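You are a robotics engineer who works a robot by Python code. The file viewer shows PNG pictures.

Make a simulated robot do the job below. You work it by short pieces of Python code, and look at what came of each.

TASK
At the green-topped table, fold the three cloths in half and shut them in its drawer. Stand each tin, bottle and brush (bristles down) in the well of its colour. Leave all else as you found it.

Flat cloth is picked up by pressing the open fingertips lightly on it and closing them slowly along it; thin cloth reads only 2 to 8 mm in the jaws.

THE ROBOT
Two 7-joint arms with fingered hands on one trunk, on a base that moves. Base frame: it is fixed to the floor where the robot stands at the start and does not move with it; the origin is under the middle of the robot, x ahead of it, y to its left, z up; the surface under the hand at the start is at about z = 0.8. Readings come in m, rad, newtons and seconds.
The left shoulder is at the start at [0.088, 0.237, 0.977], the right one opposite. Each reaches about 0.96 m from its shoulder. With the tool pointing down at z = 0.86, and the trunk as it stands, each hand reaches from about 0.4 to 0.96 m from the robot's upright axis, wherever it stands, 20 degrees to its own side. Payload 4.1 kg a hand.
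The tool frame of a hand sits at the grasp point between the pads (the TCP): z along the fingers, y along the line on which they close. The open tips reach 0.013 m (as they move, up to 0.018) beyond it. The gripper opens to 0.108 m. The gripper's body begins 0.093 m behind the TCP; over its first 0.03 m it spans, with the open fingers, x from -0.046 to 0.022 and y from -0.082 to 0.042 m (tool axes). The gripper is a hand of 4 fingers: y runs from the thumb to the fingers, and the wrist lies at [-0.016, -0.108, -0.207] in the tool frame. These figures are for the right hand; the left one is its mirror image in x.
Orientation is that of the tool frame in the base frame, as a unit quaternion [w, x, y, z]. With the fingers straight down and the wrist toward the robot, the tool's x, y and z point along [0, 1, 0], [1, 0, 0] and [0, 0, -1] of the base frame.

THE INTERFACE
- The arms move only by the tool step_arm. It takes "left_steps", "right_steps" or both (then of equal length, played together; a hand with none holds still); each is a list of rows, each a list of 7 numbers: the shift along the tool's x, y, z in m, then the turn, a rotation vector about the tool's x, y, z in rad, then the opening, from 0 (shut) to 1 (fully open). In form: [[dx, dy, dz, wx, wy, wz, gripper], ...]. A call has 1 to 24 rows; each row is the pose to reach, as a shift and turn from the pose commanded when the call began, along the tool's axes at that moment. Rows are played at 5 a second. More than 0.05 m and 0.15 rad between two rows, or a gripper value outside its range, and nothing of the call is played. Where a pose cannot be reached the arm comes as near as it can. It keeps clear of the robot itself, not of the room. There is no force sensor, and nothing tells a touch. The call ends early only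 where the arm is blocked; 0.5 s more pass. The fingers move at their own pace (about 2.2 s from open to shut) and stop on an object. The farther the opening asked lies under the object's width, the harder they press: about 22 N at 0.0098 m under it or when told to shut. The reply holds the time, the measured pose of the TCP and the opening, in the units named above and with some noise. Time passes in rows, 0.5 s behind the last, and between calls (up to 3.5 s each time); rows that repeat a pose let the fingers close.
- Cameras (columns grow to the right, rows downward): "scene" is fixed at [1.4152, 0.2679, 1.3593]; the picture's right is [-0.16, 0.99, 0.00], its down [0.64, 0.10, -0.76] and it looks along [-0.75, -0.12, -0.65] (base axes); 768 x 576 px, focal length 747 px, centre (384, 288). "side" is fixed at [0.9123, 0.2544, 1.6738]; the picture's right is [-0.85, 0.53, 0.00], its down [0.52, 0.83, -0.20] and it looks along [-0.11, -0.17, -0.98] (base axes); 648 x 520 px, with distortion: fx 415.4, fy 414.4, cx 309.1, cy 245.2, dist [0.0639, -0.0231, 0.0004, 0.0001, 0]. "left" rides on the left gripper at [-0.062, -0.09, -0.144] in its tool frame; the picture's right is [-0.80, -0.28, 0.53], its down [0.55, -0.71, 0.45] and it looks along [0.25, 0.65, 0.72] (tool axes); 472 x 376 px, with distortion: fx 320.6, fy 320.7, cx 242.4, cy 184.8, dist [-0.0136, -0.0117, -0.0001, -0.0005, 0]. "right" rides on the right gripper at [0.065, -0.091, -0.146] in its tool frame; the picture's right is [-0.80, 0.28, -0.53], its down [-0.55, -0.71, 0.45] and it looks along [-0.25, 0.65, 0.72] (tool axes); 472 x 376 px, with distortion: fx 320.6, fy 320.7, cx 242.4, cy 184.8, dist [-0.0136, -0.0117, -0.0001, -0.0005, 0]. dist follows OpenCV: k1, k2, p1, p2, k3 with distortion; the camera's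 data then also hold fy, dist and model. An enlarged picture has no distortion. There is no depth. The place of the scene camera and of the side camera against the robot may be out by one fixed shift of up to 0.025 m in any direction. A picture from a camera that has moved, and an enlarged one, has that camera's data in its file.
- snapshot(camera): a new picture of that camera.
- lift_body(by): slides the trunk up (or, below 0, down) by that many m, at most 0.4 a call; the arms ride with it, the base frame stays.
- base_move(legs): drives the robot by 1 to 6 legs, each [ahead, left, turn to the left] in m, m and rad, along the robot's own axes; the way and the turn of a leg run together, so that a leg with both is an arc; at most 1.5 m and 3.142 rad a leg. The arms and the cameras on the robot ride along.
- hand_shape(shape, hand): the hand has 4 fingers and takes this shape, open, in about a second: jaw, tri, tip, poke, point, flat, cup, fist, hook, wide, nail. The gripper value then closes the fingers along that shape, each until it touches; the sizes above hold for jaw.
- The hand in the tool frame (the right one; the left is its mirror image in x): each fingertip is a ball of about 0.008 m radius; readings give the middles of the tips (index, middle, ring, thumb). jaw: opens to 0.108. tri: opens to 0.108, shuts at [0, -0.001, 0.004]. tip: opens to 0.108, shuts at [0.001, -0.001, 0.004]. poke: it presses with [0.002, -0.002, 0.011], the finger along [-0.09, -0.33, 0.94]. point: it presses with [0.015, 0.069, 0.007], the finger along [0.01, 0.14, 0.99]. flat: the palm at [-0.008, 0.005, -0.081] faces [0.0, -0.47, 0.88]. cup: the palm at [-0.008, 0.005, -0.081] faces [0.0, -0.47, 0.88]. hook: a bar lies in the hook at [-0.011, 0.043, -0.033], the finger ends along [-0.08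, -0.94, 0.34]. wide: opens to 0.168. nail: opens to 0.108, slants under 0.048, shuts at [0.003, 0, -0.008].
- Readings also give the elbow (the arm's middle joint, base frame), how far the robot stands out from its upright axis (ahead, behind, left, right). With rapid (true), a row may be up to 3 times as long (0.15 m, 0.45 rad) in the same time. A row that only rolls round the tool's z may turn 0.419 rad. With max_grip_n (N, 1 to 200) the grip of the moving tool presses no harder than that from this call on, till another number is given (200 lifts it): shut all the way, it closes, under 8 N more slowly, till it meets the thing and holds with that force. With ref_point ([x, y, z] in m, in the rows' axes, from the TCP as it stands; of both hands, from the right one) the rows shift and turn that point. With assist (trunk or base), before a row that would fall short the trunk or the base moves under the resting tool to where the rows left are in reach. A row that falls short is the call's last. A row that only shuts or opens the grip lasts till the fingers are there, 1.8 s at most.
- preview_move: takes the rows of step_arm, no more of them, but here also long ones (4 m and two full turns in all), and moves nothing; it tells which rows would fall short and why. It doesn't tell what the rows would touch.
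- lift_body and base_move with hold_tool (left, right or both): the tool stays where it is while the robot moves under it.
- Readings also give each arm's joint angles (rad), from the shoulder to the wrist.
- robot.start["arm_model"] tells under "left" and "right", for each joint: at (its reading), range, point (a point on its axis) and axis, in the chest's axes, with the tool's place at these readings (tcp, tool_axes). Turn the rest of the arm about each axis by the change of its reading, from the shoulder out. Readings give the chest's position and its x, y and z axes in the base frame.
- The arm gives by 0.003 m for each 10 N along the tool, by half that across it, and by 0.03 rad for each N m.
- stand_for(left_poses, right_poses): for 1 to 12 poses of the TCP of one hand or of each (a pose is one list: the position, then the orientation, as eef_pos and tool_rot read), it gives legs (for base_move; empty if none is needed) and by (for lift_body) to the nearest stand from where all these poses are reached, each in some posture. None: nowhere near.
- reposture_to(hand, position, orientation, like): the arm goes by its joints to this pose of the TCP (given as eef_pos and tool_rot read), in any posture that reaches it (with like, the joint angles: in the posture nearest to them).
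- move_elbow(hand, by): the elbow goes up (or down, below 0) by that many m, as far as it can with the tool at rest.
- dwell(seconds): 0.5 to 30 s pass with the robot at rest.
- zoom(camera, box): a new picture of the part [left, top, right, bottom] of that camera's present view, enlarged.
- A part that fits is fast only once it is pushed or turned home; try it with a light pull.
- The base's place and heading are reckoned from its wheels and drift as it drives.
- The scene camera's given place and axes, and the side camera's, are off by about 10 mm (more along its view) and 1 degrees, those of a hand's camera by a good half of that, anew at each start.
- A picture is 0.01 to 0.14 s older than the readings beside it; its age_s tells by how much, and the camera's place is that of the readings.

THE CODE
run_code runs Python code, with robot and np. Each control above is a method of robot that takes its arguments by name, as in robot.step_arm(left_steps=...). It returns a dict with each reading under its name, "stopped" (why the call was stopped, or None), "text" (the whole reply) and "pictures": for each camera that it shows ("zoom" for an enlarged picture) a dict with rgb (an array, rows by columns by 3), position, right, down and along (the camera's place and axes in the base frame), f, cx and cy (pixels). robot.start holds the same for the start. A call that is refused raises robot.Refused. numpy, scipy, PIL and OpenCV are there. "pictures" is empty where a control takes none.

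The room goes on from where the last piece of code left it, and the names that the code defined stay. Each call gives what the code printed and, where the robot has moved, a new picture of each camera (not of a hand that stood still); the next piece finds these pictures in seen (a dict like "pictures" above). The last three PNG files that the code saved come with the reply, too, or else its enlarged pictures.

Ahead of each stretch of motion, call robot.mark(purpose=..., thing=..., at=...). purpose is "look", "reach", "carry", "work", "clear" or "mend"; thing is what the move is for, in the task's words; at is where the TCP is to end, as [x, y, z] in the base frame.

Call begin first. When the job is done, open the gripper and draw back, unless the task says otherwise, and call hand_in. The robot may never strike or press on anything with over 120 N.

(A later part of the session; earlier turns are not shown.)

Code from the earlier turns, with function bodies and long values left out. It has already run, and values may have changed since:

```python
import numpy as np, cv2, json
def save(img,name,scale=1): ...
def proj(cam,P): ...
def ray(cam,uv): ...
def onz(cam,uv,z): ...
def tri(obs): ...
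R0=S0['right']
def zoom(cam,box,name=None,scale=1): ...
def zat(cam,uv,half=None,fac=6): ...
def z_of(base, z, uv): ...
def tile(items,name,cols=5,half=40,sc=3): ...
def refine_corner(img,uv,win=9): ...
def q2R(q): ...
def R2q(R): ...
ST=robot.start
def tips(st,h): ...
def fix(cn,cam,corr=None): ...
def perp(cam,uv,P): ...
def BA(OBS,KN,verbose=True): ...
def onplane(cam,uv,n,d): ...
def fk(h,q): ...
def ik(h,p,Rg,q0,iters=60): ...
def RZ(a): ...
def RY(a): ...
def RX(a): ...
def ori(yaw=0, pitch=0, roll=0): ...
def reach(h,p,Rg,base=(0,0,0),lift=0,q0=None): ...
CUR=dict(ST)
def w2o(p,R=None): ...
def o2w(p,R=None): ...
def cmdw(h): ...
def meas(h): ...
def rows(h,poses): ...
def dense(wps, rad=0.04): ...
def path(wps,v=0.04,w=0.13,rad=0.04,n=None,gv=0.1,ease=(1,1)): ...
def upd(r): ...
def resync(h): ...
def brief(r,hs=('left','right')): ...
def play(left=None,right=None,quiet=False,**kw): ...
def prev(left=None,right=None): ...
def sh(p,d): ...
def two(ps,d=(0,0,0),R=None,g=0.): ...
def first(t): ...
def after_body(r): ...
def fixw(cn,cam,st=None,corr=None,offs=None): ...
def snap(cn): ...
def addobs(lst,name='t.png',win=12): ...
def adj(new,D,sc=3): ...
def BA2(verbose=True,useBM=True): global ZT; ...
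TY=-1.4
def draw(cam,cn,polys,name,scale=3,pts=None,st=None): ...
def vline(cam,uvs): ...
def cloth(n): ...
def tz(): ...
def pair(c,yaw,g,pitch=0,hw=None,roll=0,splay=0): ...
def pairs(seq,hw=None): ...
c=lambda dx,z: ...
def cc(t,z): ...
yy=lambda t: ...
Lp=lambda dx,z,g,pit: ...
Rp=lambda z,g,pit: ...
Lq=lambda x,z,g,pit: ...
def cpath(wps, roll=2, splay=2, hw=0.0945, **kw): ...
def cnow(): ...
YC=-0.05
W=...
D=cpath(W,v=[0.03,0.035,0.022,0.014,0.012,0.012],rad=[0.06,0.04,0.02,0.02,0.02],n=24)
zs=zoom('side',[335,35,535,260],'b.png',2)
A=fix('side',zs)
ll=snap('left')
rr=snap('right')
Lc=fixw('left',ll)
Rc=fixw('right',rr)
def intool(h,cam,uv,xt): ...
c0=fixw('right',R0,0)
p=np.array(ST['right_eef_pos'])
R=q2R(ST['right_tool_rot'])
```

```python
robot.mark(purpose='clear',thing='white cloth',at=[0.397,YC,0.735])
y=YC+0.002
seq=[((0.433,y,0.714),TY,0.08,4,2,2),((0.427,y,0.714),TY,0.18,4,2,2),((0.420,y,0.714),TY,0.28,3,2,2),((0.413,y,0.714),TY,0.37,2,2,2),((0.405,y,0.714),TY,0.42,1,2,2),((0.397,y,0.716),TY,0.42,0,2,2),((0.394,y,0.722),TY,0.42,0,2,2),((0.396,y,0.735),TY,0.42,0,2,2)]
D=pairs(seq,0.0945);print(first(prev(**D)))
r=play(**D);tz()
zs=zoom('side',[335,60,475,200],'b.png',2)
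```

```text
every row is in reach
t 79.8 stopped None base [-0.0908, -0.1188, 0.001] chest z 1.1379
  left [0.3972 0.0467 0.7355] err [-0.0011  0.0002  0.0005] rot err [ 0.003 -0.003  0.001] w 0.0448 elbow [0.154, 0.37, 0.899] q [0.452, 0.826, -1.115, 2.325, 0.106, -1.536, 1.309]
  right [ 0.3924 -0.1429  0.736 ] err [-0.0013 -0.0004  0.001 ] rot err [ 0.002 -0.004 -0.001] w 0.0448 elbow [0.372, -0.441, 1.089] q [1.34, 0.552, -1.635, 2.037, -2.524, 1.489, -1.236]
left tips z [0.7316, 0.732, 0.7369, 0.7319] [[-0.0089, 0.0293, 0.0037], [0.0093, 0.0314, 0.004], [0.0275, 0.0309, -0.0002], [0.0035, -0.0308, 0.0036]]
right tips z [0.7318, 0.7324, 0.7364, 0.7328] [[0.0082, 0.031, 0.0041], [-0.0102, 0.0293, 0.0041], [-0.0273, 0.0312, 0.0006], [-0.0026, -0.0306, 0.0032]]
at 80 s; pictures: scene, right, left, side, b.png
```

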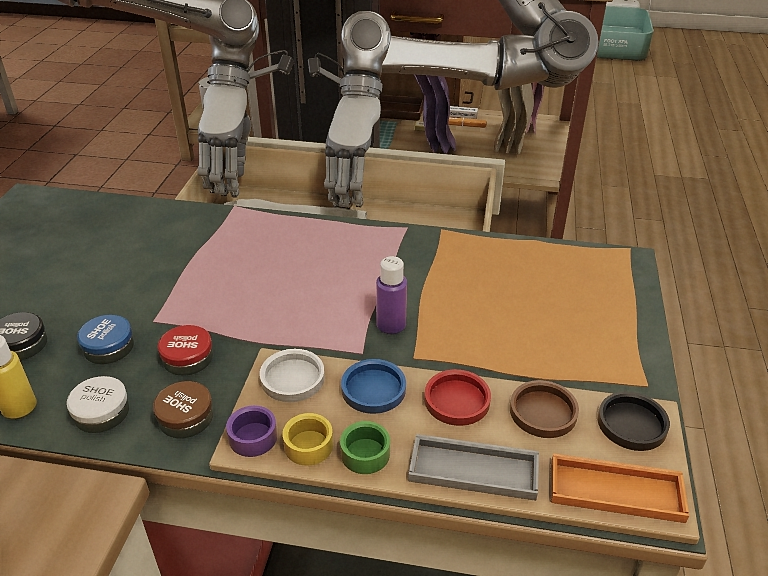

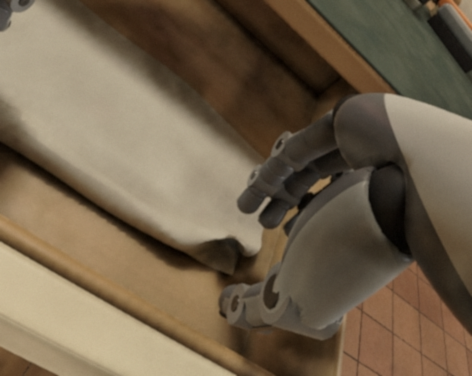

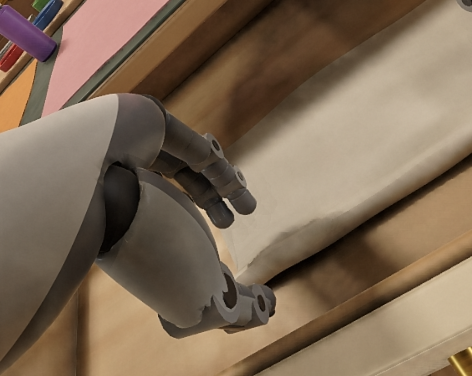

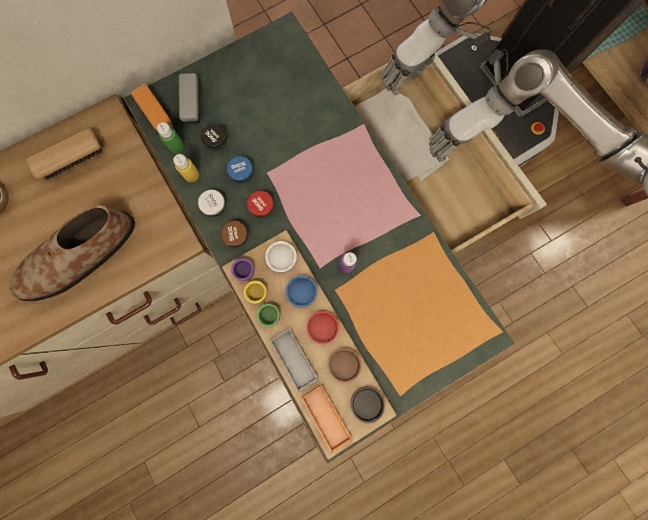

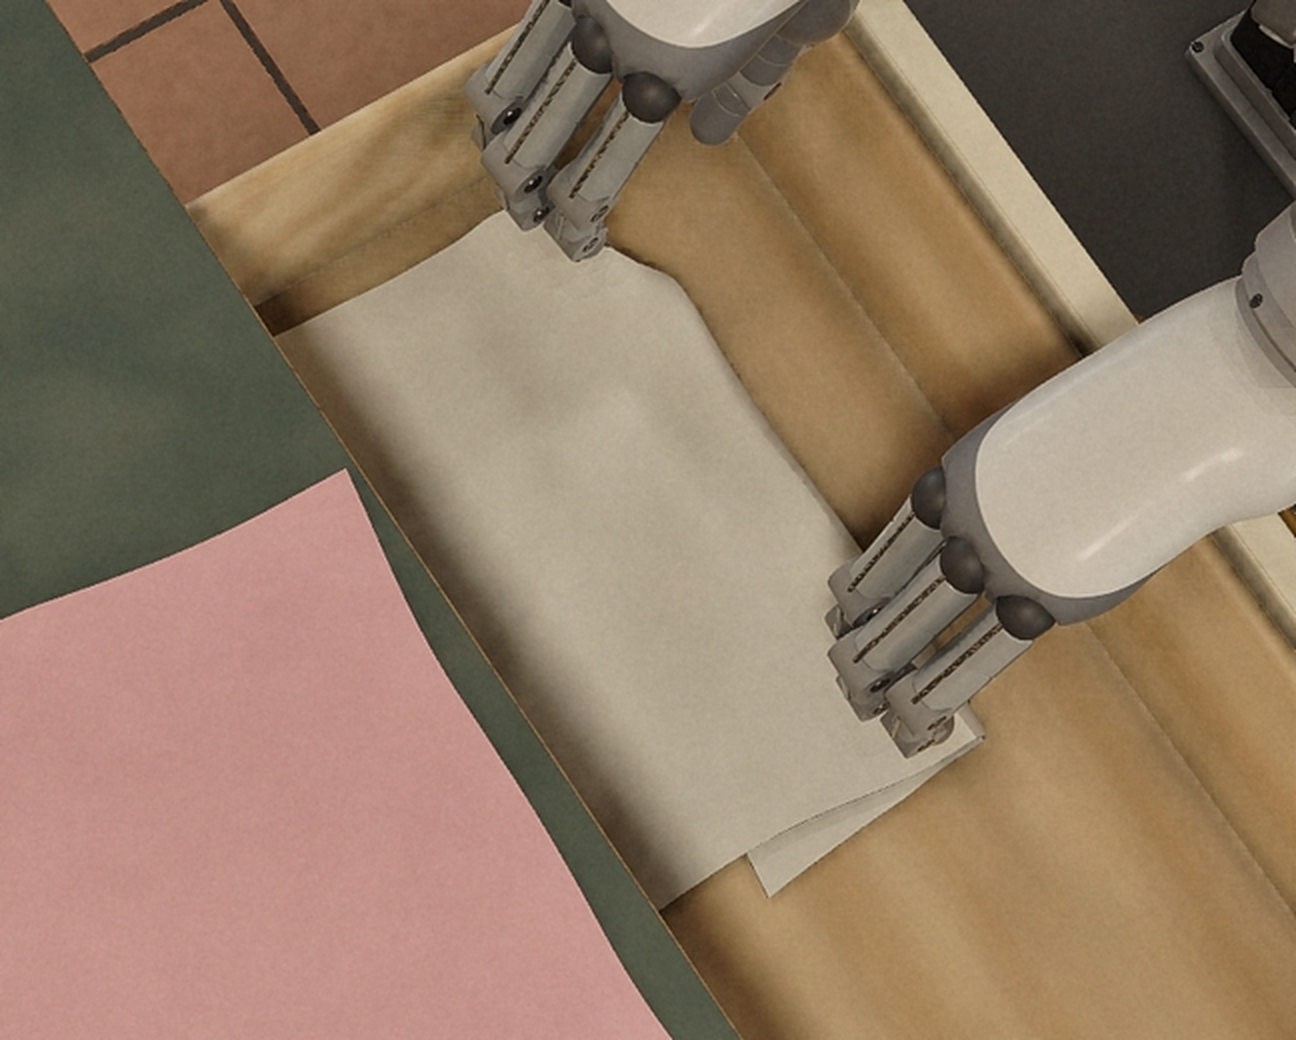

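```python
A=fix('side',zs)
print('bl',onz(A,np.array([(770,896)])/2,0.689),'fold',onz(A,np.array([(985,738),(860,550),(690,295),(610,245),(510,210)])/2,0.695),'top-left edge',onz(A,np.array([(662,908)])/2,0.691),'right edge',onz(A,np.array([(273,335)])/2,0.691))
zr=zoom('right',[130,130,330,320],'a.png',2.4);zl=zoom('left',[190,120,400,320],'c.png',2.4)
ll=snap('left');rr=snap('right');Lc=fixw('left',ll);Rc=fixw('right',rr)
print('free edge',onz(Lc,[(228,152),(280,105),(340,57),(400,18)],0.691),onz(Rc,[(95,5),(160,62),(255,158)],0.691))
```

```text
bl [[0.4844 0.0836 0.689 ]] fold [[ 0.3927  0.0769  0.695 ]
 [ 0.3888 -0.0019  0.695 ]
 [ 0.3835 -0.1122  0.695 ]
 [ 0.3963 -0.143   0.695 ]
 [ 0.4185 -0.1729  0.695 ]] top-left edge [[0.5186 0.0681 0.691 ]] right edge [[ 0.514  -0.1787  0.691 ]]
free edge [[ 0.5226  0.0452  0.691 ]
 [ 0.5277 -0.0187  0.691 ]
 [ 0.5267 -0.083   0.691 ]
 [ 0.5174 -0.1353  0.691 ]] [[ 0.5369  0.0395  0.691 ]
 [ 0.531  -0.0279  0.691 ]
 [ 0.5077 -0.1433  0.691 ]]
at 80 s; pictures: a.png, c.png
```

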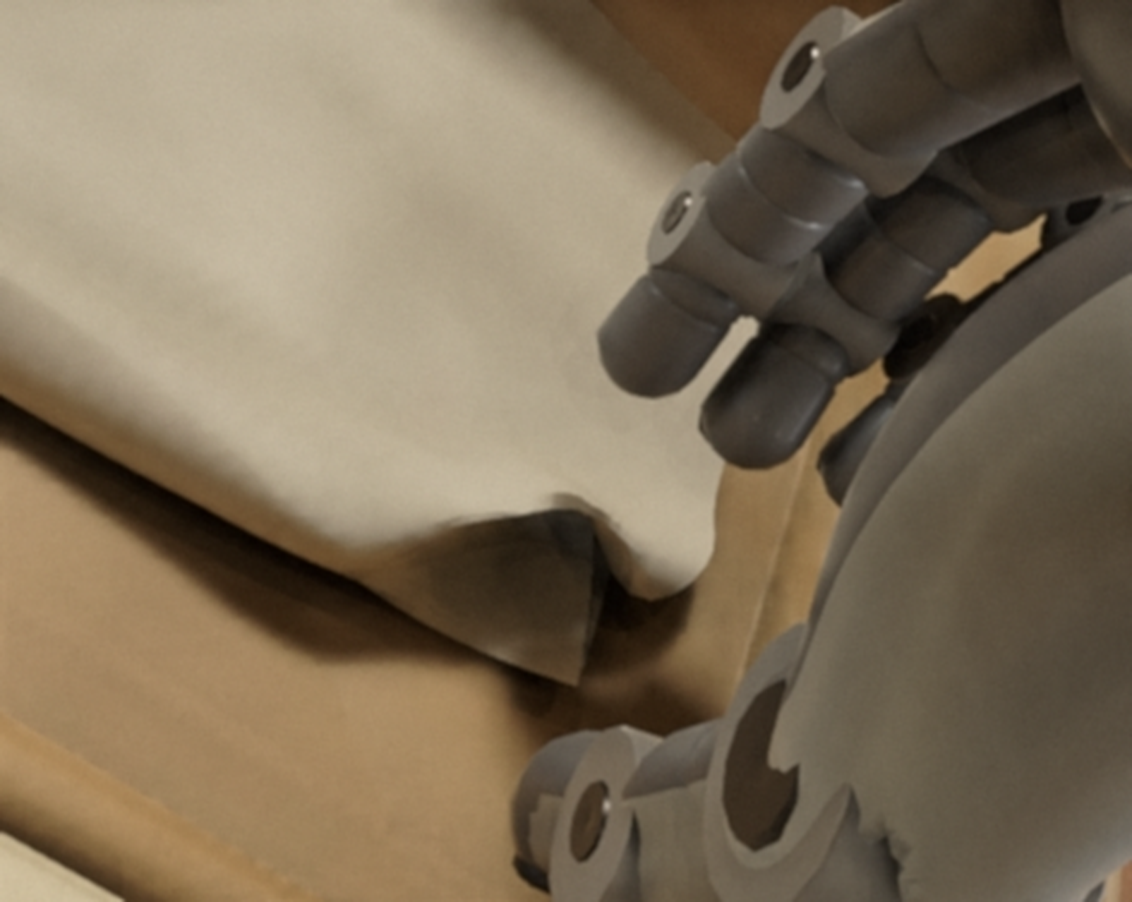

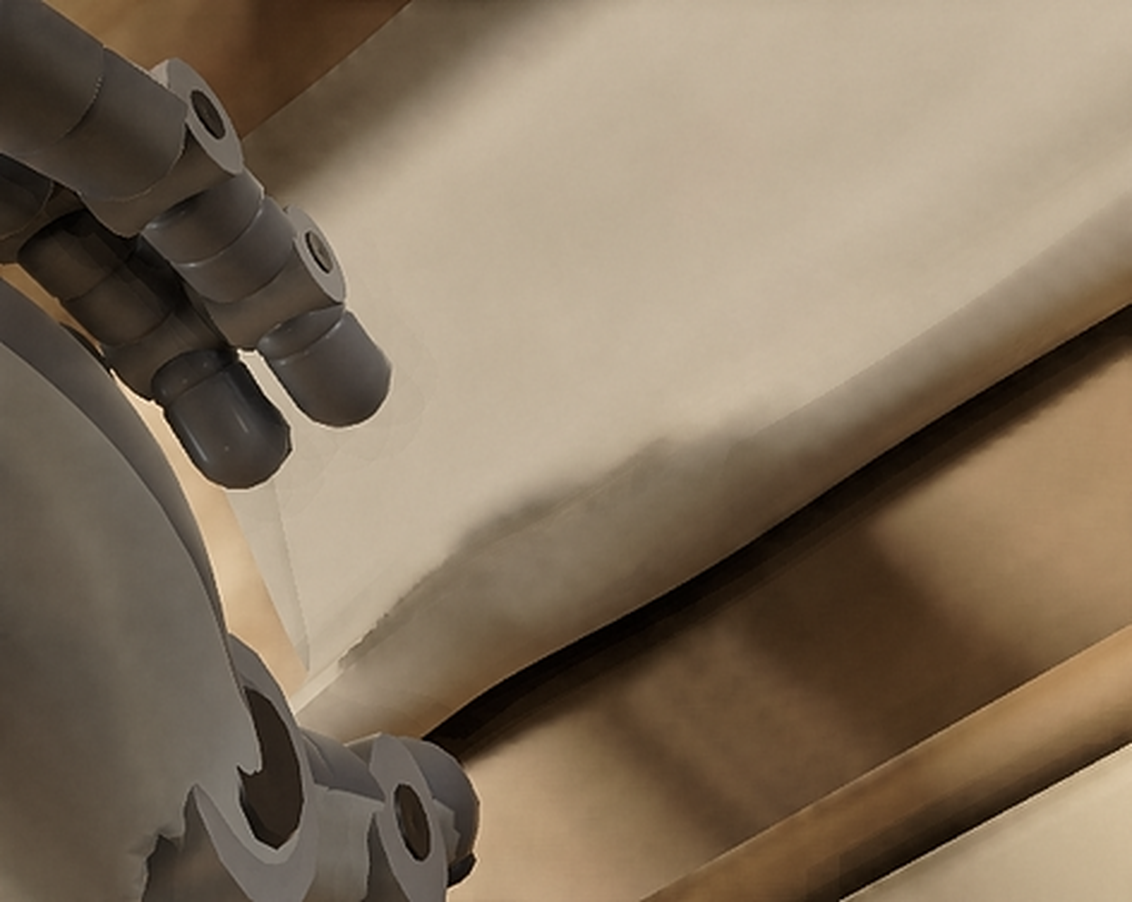

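```python
robot.mark(purpose='mend',thing='white cloth',at=[0.385,0.05,0.705])
Rs=ori(TY-2,-17,5);tip=np.array([-0.009,0.0295,0.0038])
T=lambda x,z,y=0.043:(np.array([x,y,z])-Rs@tip,Rs,0.42)
LL=path([cmdw('left'),T(0.449,0.722),T(0.449,0.6965)],v=[0.015,0.009],w=0.09,rad=0.008)+path([T(0.449,0.6965),T(0.411,0.6965)],v=0.007,ease=(0,0))+path([T(0.411,0.6965),T(0.411,0.715),T(0.425,0.76)],v=[0.008,0.02],rad=0.01,ease=(0,1))
r0=cmdw('right');RRr=path([r0,(r0[0]+(0.01,0.0,0.08),r0[1],0.5)],v=0.015)
print(len(LL),first(prev(left=LL[:24])))
r=play(left=LL,right=RRr);tz()
zs=zoom('side',[335,60,475,200],'b.png',2)
```

```text
20 every row is in reach
t 84.2 stopped None base [-0.0908, -0.1188, 0.001] chest z 1.1378
  left [0.3983 0.053  0.7738] err [-0.0004 -0.0002  0.0008] rot err [-0.003 -0.006  0.   ] w 0.0448 elbow [0.213, 0.359, 0.937] q [0.637, 0.824, -0.991, 2.327, 0.628, -1.745, 1.255]
  right [ 0.4027 -0.1422  0.8161] err [-0.001   0.0003  0.0011] rot err [-0.    -0.004 -0.001] w 0.0531 elbow [0.375, -0.451, 1.148] q [1.468, 0.623, -1.541, 2.101, -2.351, 1.518, -1.286]
left tips z [0.7611, 0.7617, 0.7674, 0.7795] [[-0.0089, 0.0293, 0.0037], [0.0093, 0.0314, 0.004], [0.0275, 0.0309, -0.0002], [0.0035, -0.0308, 0.0036]]
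right tips z [0.8116, 0.8125, 0.8163, 0.8134] [[0.0092, 0.0351, 0.0043], [-0.0096, 0.034, 0.0041], [-0.0271, 0.0346, 0.0009], [-0.0022, -0.0355, 0.0026]]
at 84 s; pictures: scene, right, left, side, b.png
```

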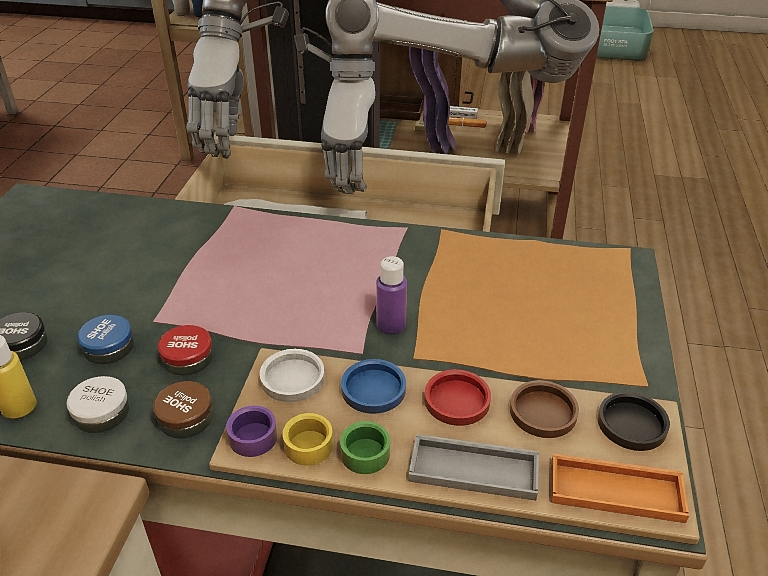

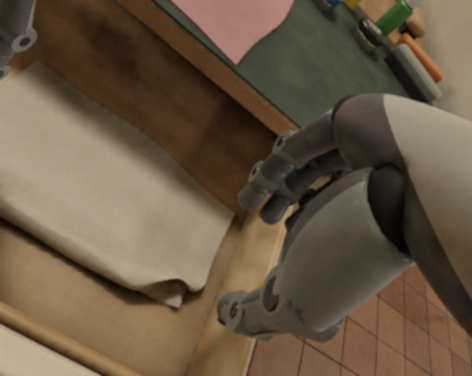

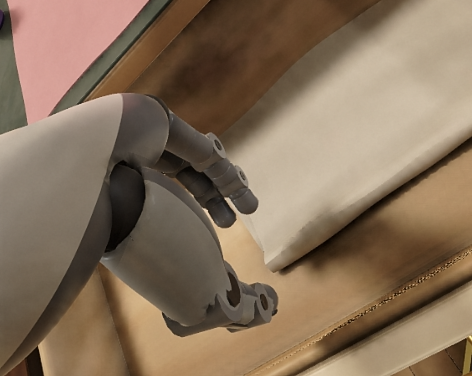

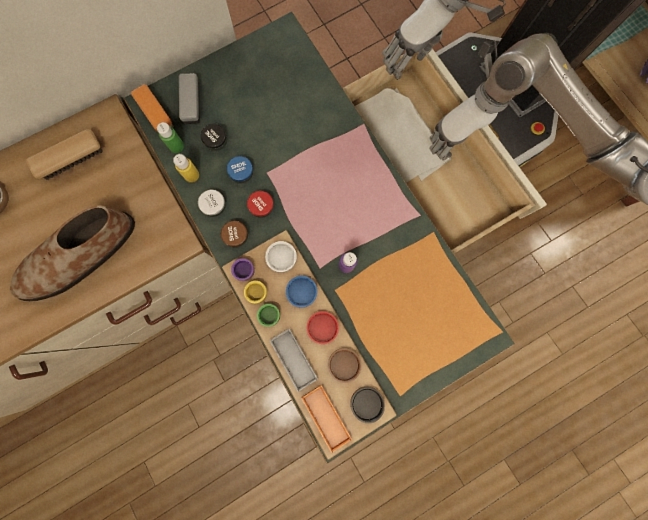

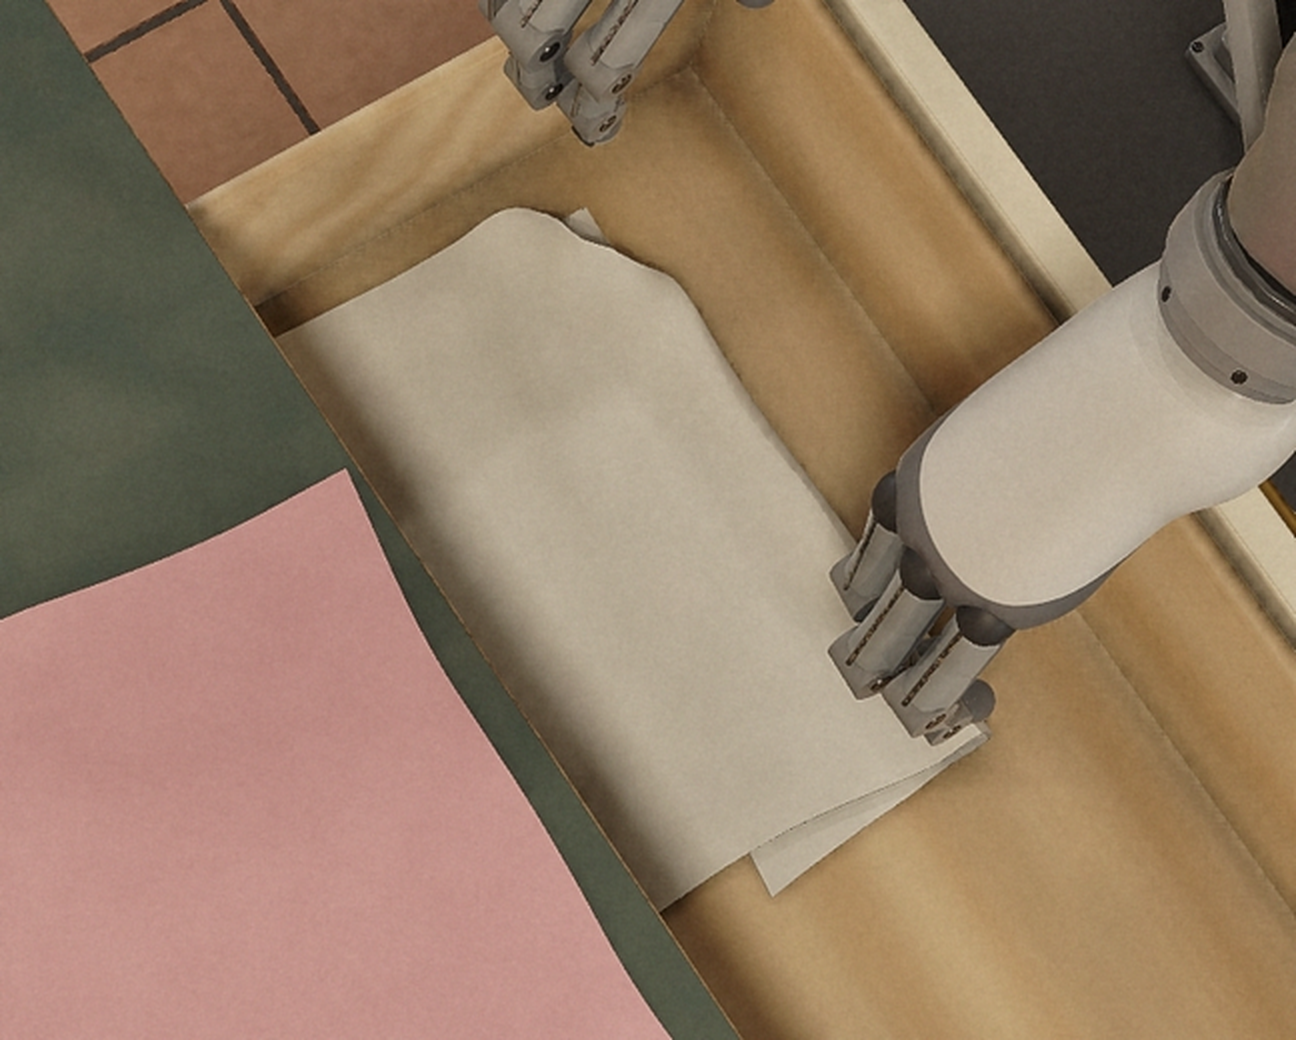

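```python
zr=zoom('right',[0,30,250,320],'a.png',2.6);zl=zoom('left',[190,100,330,290],'c.png',2.4)
ll=snap('left');rr=snap('right');Lc=fixw('left',ll);Rc=fixw('right',rr);A=fix('side',zs)
for z_ in(0.684,0.688,0.692):
    print(z_,'TL,TR by right cam',onz(Rc,[(38,61),(235,214)],z_)[:,:2].round(4).tolist(),'side edges',onz(A,np.array([(662,909),(273,336)])/2,z_)[:,:2].round(4).tolist())
print('tuck',tri([(Rc,(179,309)),(A,np.array((585,208))/2)]),'fold end',tri([(Lc,(272,273)),(A,np.array((990,738))/2)]))
zf=zat('side',(410,78));save(zf['rgb'],'b.png',1.5)
```

```text
0.684 TL,TR by right cam [[0.5343, 0.0711], [0.5189, -0.1794]] side edges [[0.516, 0.0672], [0.5114, -0.1813]]
0.688 TL,TR by right cam [[0.531, 0.0691], [0.5159, -0.1778]] side edges [[0.5176, 0.0679], [0.513, -0.1796]]
0.692 TL,TR by right cam [[0.5277, 0.0671], [0.5128, -0.1762]] side edges [[0.5192, 0.0686], [0.5146, -0.1779]]
tuck (array([ 0.3944, -0.1605,  0.6927]), [5.4786218675517e-05, 5.4786218675526865e-05]) fold end (array([0.3915, 0.0785, 0.6963]), [0.0005886359178855394, 0.0005886359178854843])
at 84 s; pictures: a.png, c.png, b.png
```

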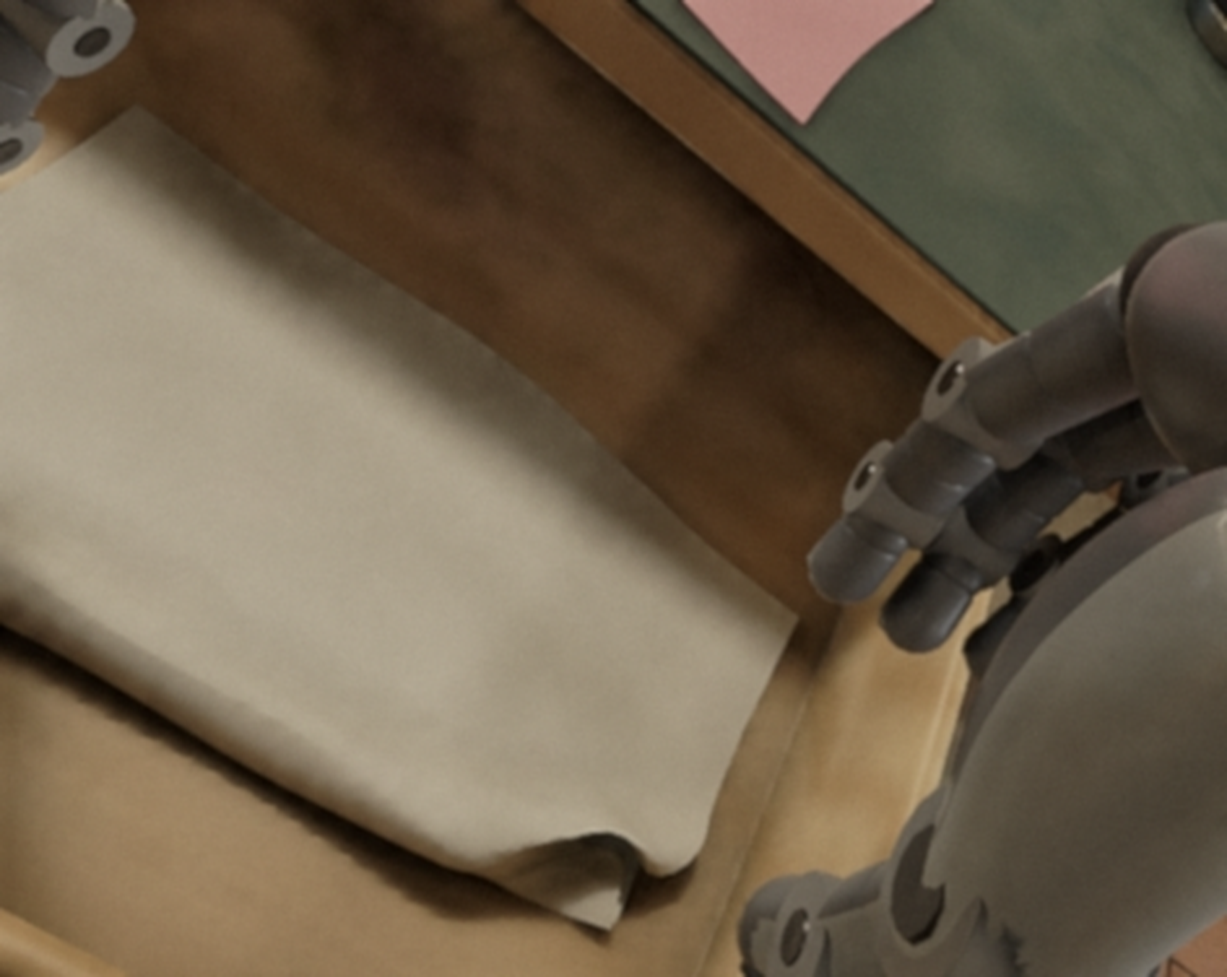

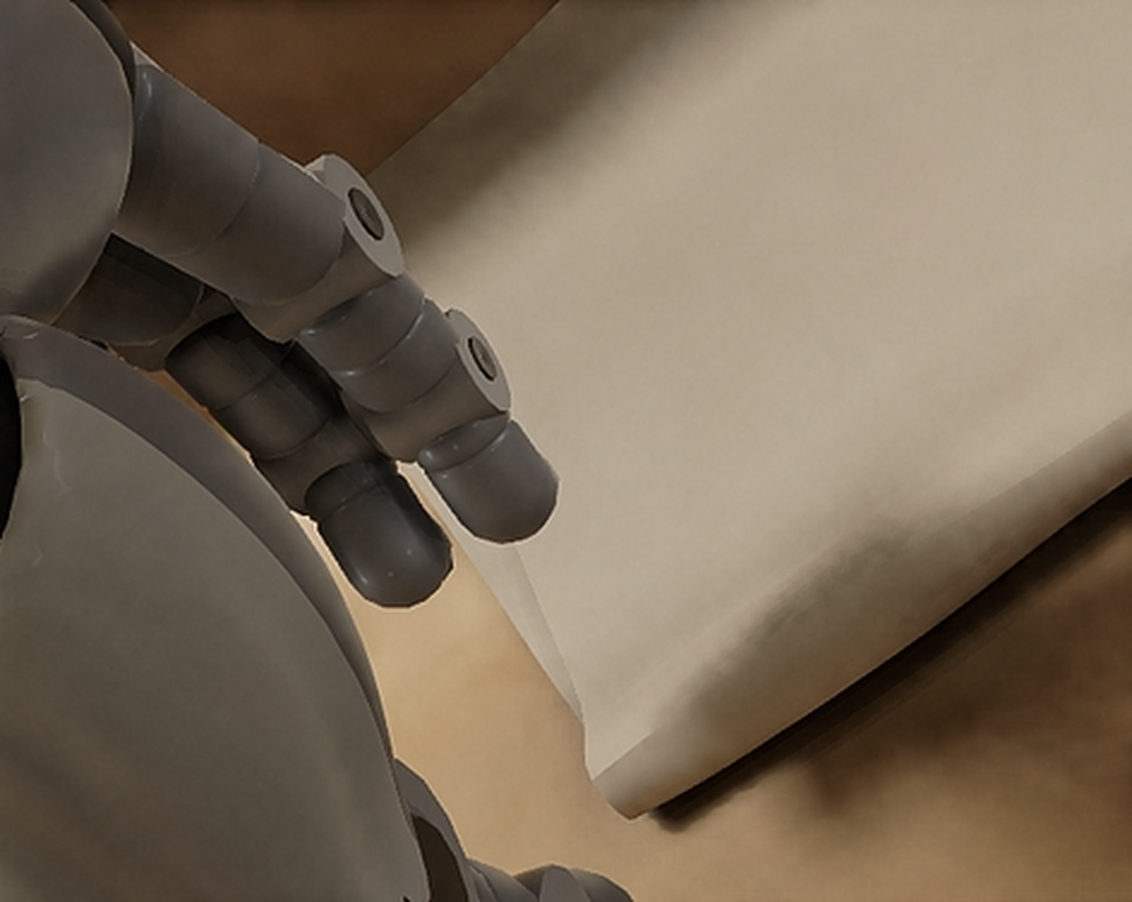

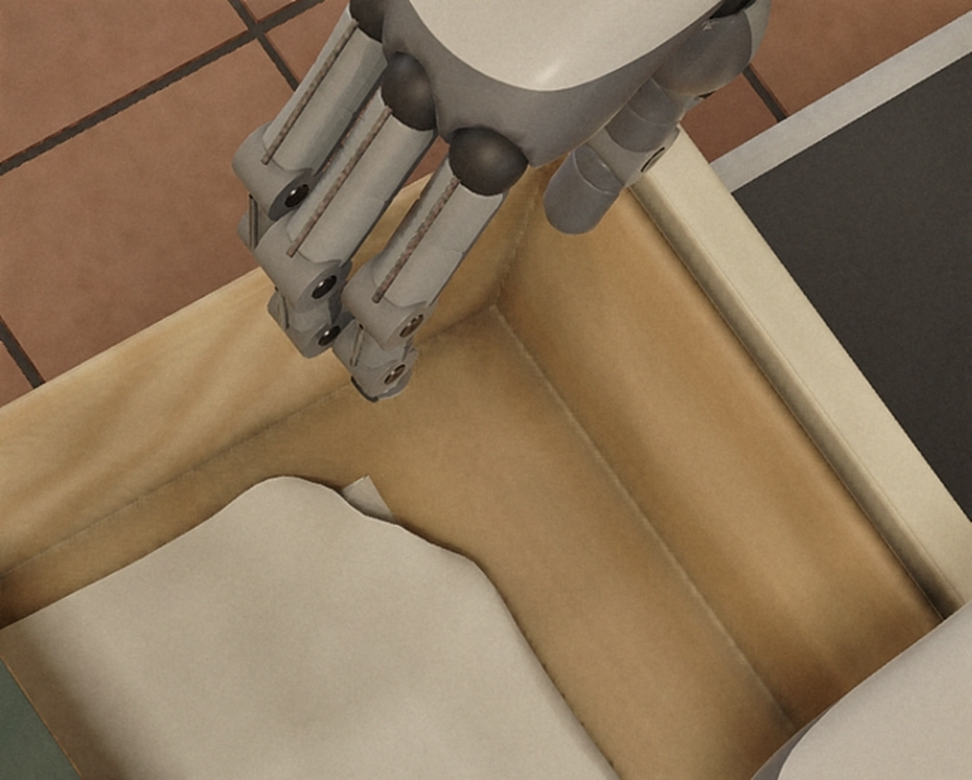

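```python
robot.mark(purpose='mend',thing='white cloth',at=[0.455,-0.047,0.70])
def thumbpose(h,x,y,z,g=0.65,pit=7):
    s=1 if h=='left' else -1;R=ori(TY-2*s,pit,0);return (np.array([x,y,z])-R@np.array([0.004*s,-0.043,0.003]),R,g)
D={}
for h,y,xe in(('left',0.046,0.411),('right',-0.142,0.427)):
    T=lambda x,z:thumbpose(h,x,y,z)
    D[h]=path([cmdw(h),T(0.452,0.735),T(0.456,0.694)],v=[0.025,0.012],w=0.1,rad=0.015,n=10)+path([T(0.456,0.694),T(xe,0.694)],n=7,ease=(1,1))+path([T(xe,0.694),T(xe,0.71),T(xe+0.005,0.765)],v=[0.008,0.02],rad=0.01,ease=(0,1),n=6)
print(len(D['left']),first(prev(**D)))
r=play(**D);tz()
zs=zoom('side',[335,60,475,200],'b.png',2)
```

```text
23 every row is in reach
t 89.3 stopped None base [-0.0908, -0.1188, 0.001] chest z 1.1376
  left [0.4572 0.0394 0.7744] err [-0.0008 -0.0001  0.0012] rot err [-0.002  0.    -0.001] w 0.0726 elbow [0.176, 0.364, 0.908] q [0.511, 0.813, -1.033, 2.267, 0.106, -1.457, 1.281]
  right [ 0.4737 -0.1379  0.7739] err [-0.0006 -0.0003  0.0007] rot err [-0.004  0.001 -0.002] w 0.0717 elbow [0.373, -0.452, 1.117] q [1.395, 0.604, -1.585, 1.937, -2.557, 1.398, -1.321]
left tips z [0.7756, 0.7755, 0.7809, 0.7662] [[-0.0087, 0.0427, 0.004], [0.009, 0.0422, 0.004], [0.0277, 0.0436, -0.0013], [0.0047, -0.0442, 0.0028]]
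right tips z [0.7741, 0.7752, 0.778, 0.7657] [[0.0095, 0.0423, 0.0049], [-0.0093, 0.0427, 0.0039], [-0.0284, 0.0424, 0.0012], [-0.005, -0.0432, 0.003]]
at 89 s; pictures: scene, right, left, side, b.png
```

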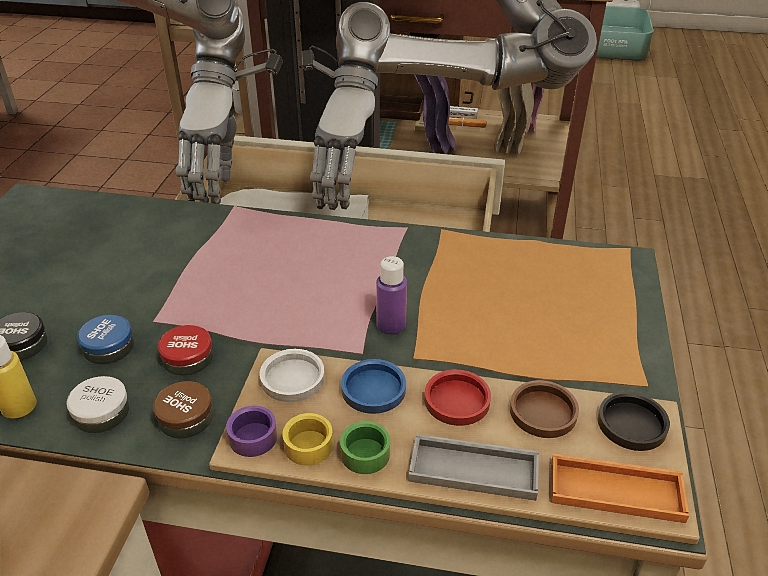

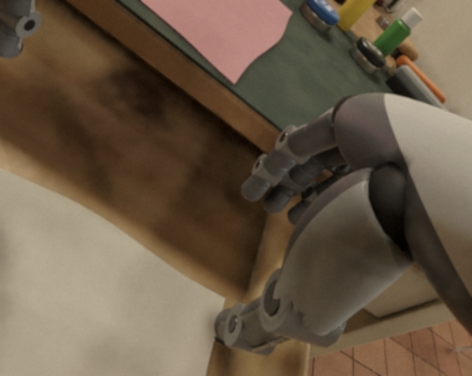

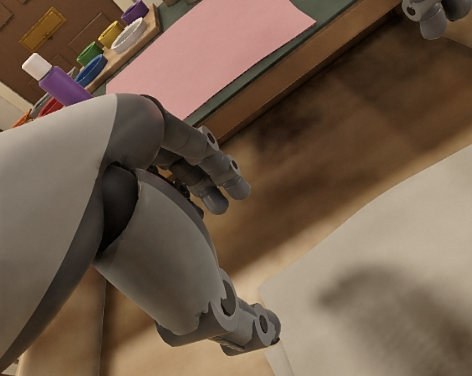

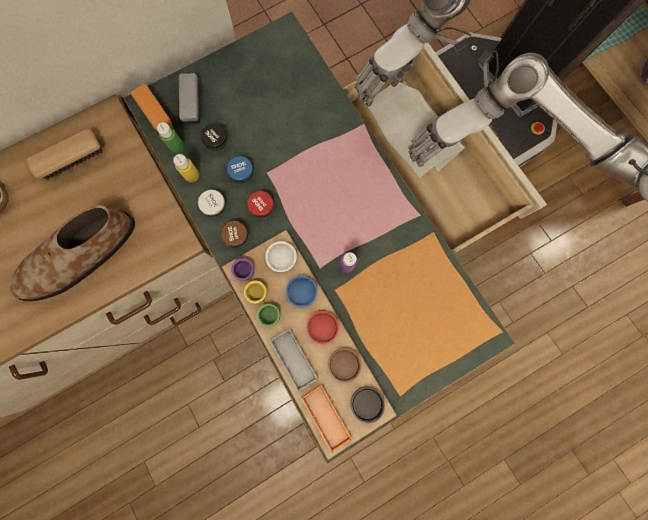

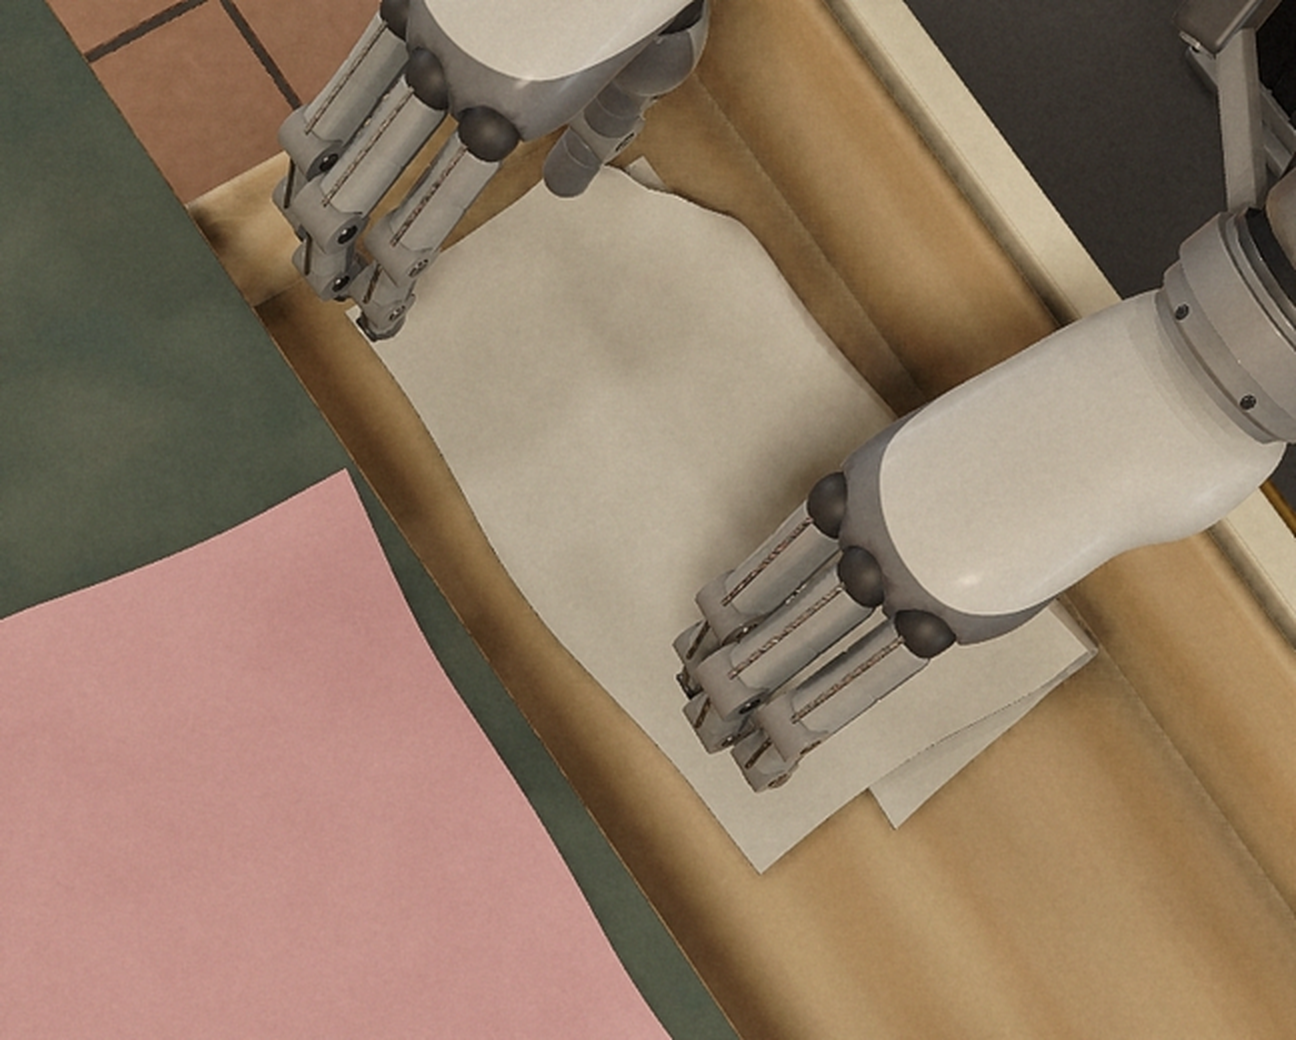

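```python
A=fix('side',zs)
BLc=onz(A,np.array([(896,829),(868,789),(960,770),(945,735)])/2,0.6885);print('bottom corner, top edge there, ...',BLc)
print('top edge',onz(A,np.array([(761,874),(655,745),(552,630),(470,505),(346,315)])/2,0.6885))
print('fold',onz(A,np.array([(1097,651),(895,412),(745,225),(643,158)])/2,0.695))
def idxpose(h,x,y,z,yaw,g,pit=-8,roll=5):
    s=1 if h=='left' else -1;R=ori(yaw,pit,roll*s);return (np.array([x,y,z])-R@np.array([-0.009*s,0.008+0.054*g,0.004]),R,g)
hy=-0.025;hx=0.474
RH=lambda z:idxpose('right',hx,hy,z,55,0.65)
tx,ty=BLc[0][0]-0.007,BLc[0][1]-0.004
TL=lambda x,y,z:thumbpose('left',x,y,z,0.5,9)
D=dict(right=path([cmdw('right'),RH(0.735),RH(0.6925)],v=[0.025,0.012],w=0.14,rad=0.012,n=13),
       left=path([cmdw('left'),TL(tx,ty,0.73),TL(tx,ty,0.705)],v=[0.025,0.012],w=0.1,rad=0.012,n=13))
ext=dict(right=D['right']+[D['right'][-1]]*2,left=D['left']+[TL(tx,ty,0.692),TL(tx+0.043,ty-0.005,0.692)])
print(first(prev(**ext)))
for h in D:
    p,R,g=ext[h][-1];print(h,p,'camera',p+R@np.array([-0.062 if h=='left' else 0.065,-0.09,-0.145]),'wrist',p+R@np.array([0.016 if h=='left' else -0.016,-0.108,-0.207]))
```

```text
bottom corner, top edge there, ... [[0.4342 0.0866 0.6885]
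 [0.4339 0.0697 0.6885]
 [0.4033 0.0808 0.6885]
 [0.4002 0.0677 0.6885]]
top edge [[ 0.4823  0.0755  0.6885]
 [ 0.4863  0.0181  0.6885]
 [ 0.4924 -0.0355  0.6885]
 [ 0.4904 -0.0892  0.6885]
 [ 0.487  -0.1725  0.6885]]
fold [[ 0.3418  0.0715  0.695 ]
 [ 0.3486 -0.0377  0.695 ]
 [ 0.3517 -0.1242  0.695 ]
 [ 0.3673 -0.1648  0.695 ]]
every row is in reach
right [ 0.457  -0.0644  0.7032] camera [ 0.3535 -0.0772  0.8532] wrist [ 0.4105 -0.1271  0.9238]
left [0.5119 0.0711 0.7017] camera [0.3968 0.0158 0.8308] wrist [0.374  0.0953 0.8892]
at 89 s; pictures: scene, side
```

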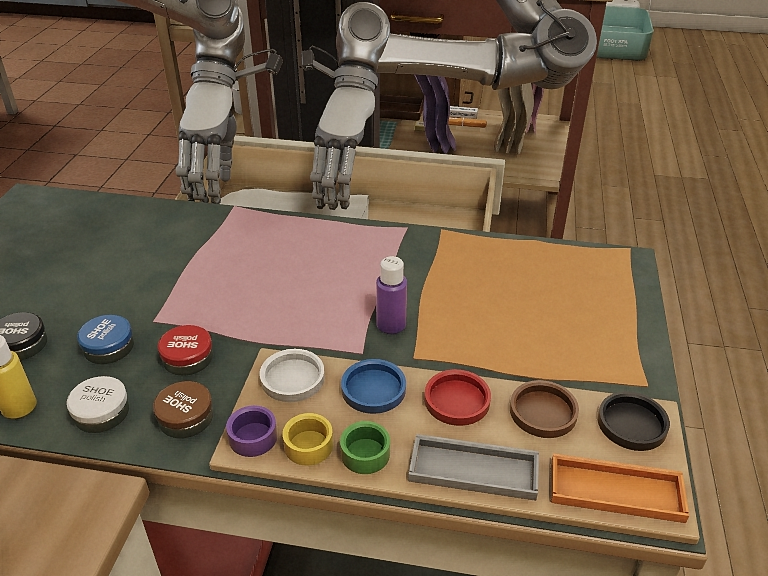

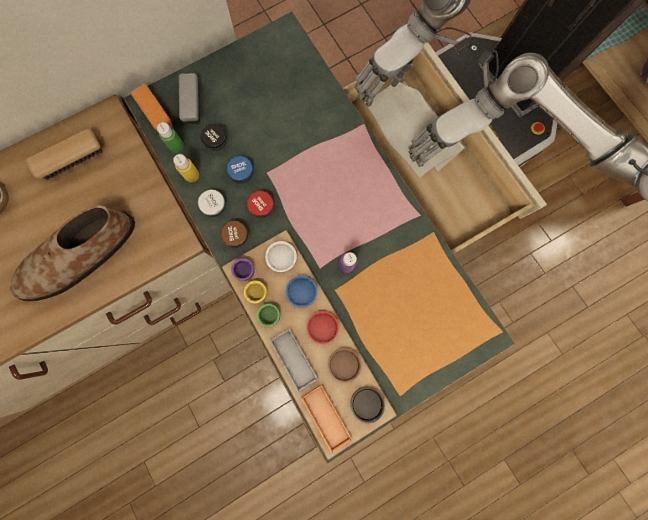

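```python
robot.mark(purpose='mend',thing='white cloth',at=TL(tx+0.043,ty-0.005,0.692)[0].tolist())
r=play(**D);tz()
print([o2w(t) for t in tips(CUR,'left')][3],tx,ty)
zs=zoom('side',[335,60,475,200],'b.png',2);zl=zoom('left',[200,240,340,376],'c.png',2)
```

```text
t 92.4 stopped None base [-0.0908, -0.1188, 0.001] chest z 1.1377
  left [0.4675 0.0769 0.716 ] err [-0.0013  0.0008  0.0013] rot err [-0.001 -0.001  0.   ] w 0.0544 elbow [0.137, 0.382, 0.901] q [0.401, 0.86, -1.038, 2.129, -0.014, -1.22, 1.295]
  right [ 0.4563 -0.064   0.705 ] err [-0.0006  0.0004  0.0018] rot err [-0.    -0.005  0.001] w 0.0717 elbow [0.386, -0.387, 1.134] q [1.508, 0.45, -1.841, 1.552, -2.073, 0.609, -2.389]
left tips z [0.7176, 0.7178, 0.7223, 0.7079] [[-0.0093, 0.0354, 0.0041], [0.0096, 0.035, 0.0038], [0.0276, 0.0362, -0.0006], [0.0025, -0.0353, 0.0026]]
right tips z [0.6935, 0.6961, 0.7006, 0.7084] [[0.0095, 0.0423, 0.0049], [-0.0093, 0.0427, 0.0039], [-0.0284, 0.0424, 0.0012], [-0.005, -0.0432, 0.003]]
[0.4333 0.0814 0.7079] 0.4271763083820209 0.08256542489058191
at 92 s; pictures: scene, right, left, side, b.png, c.png
```

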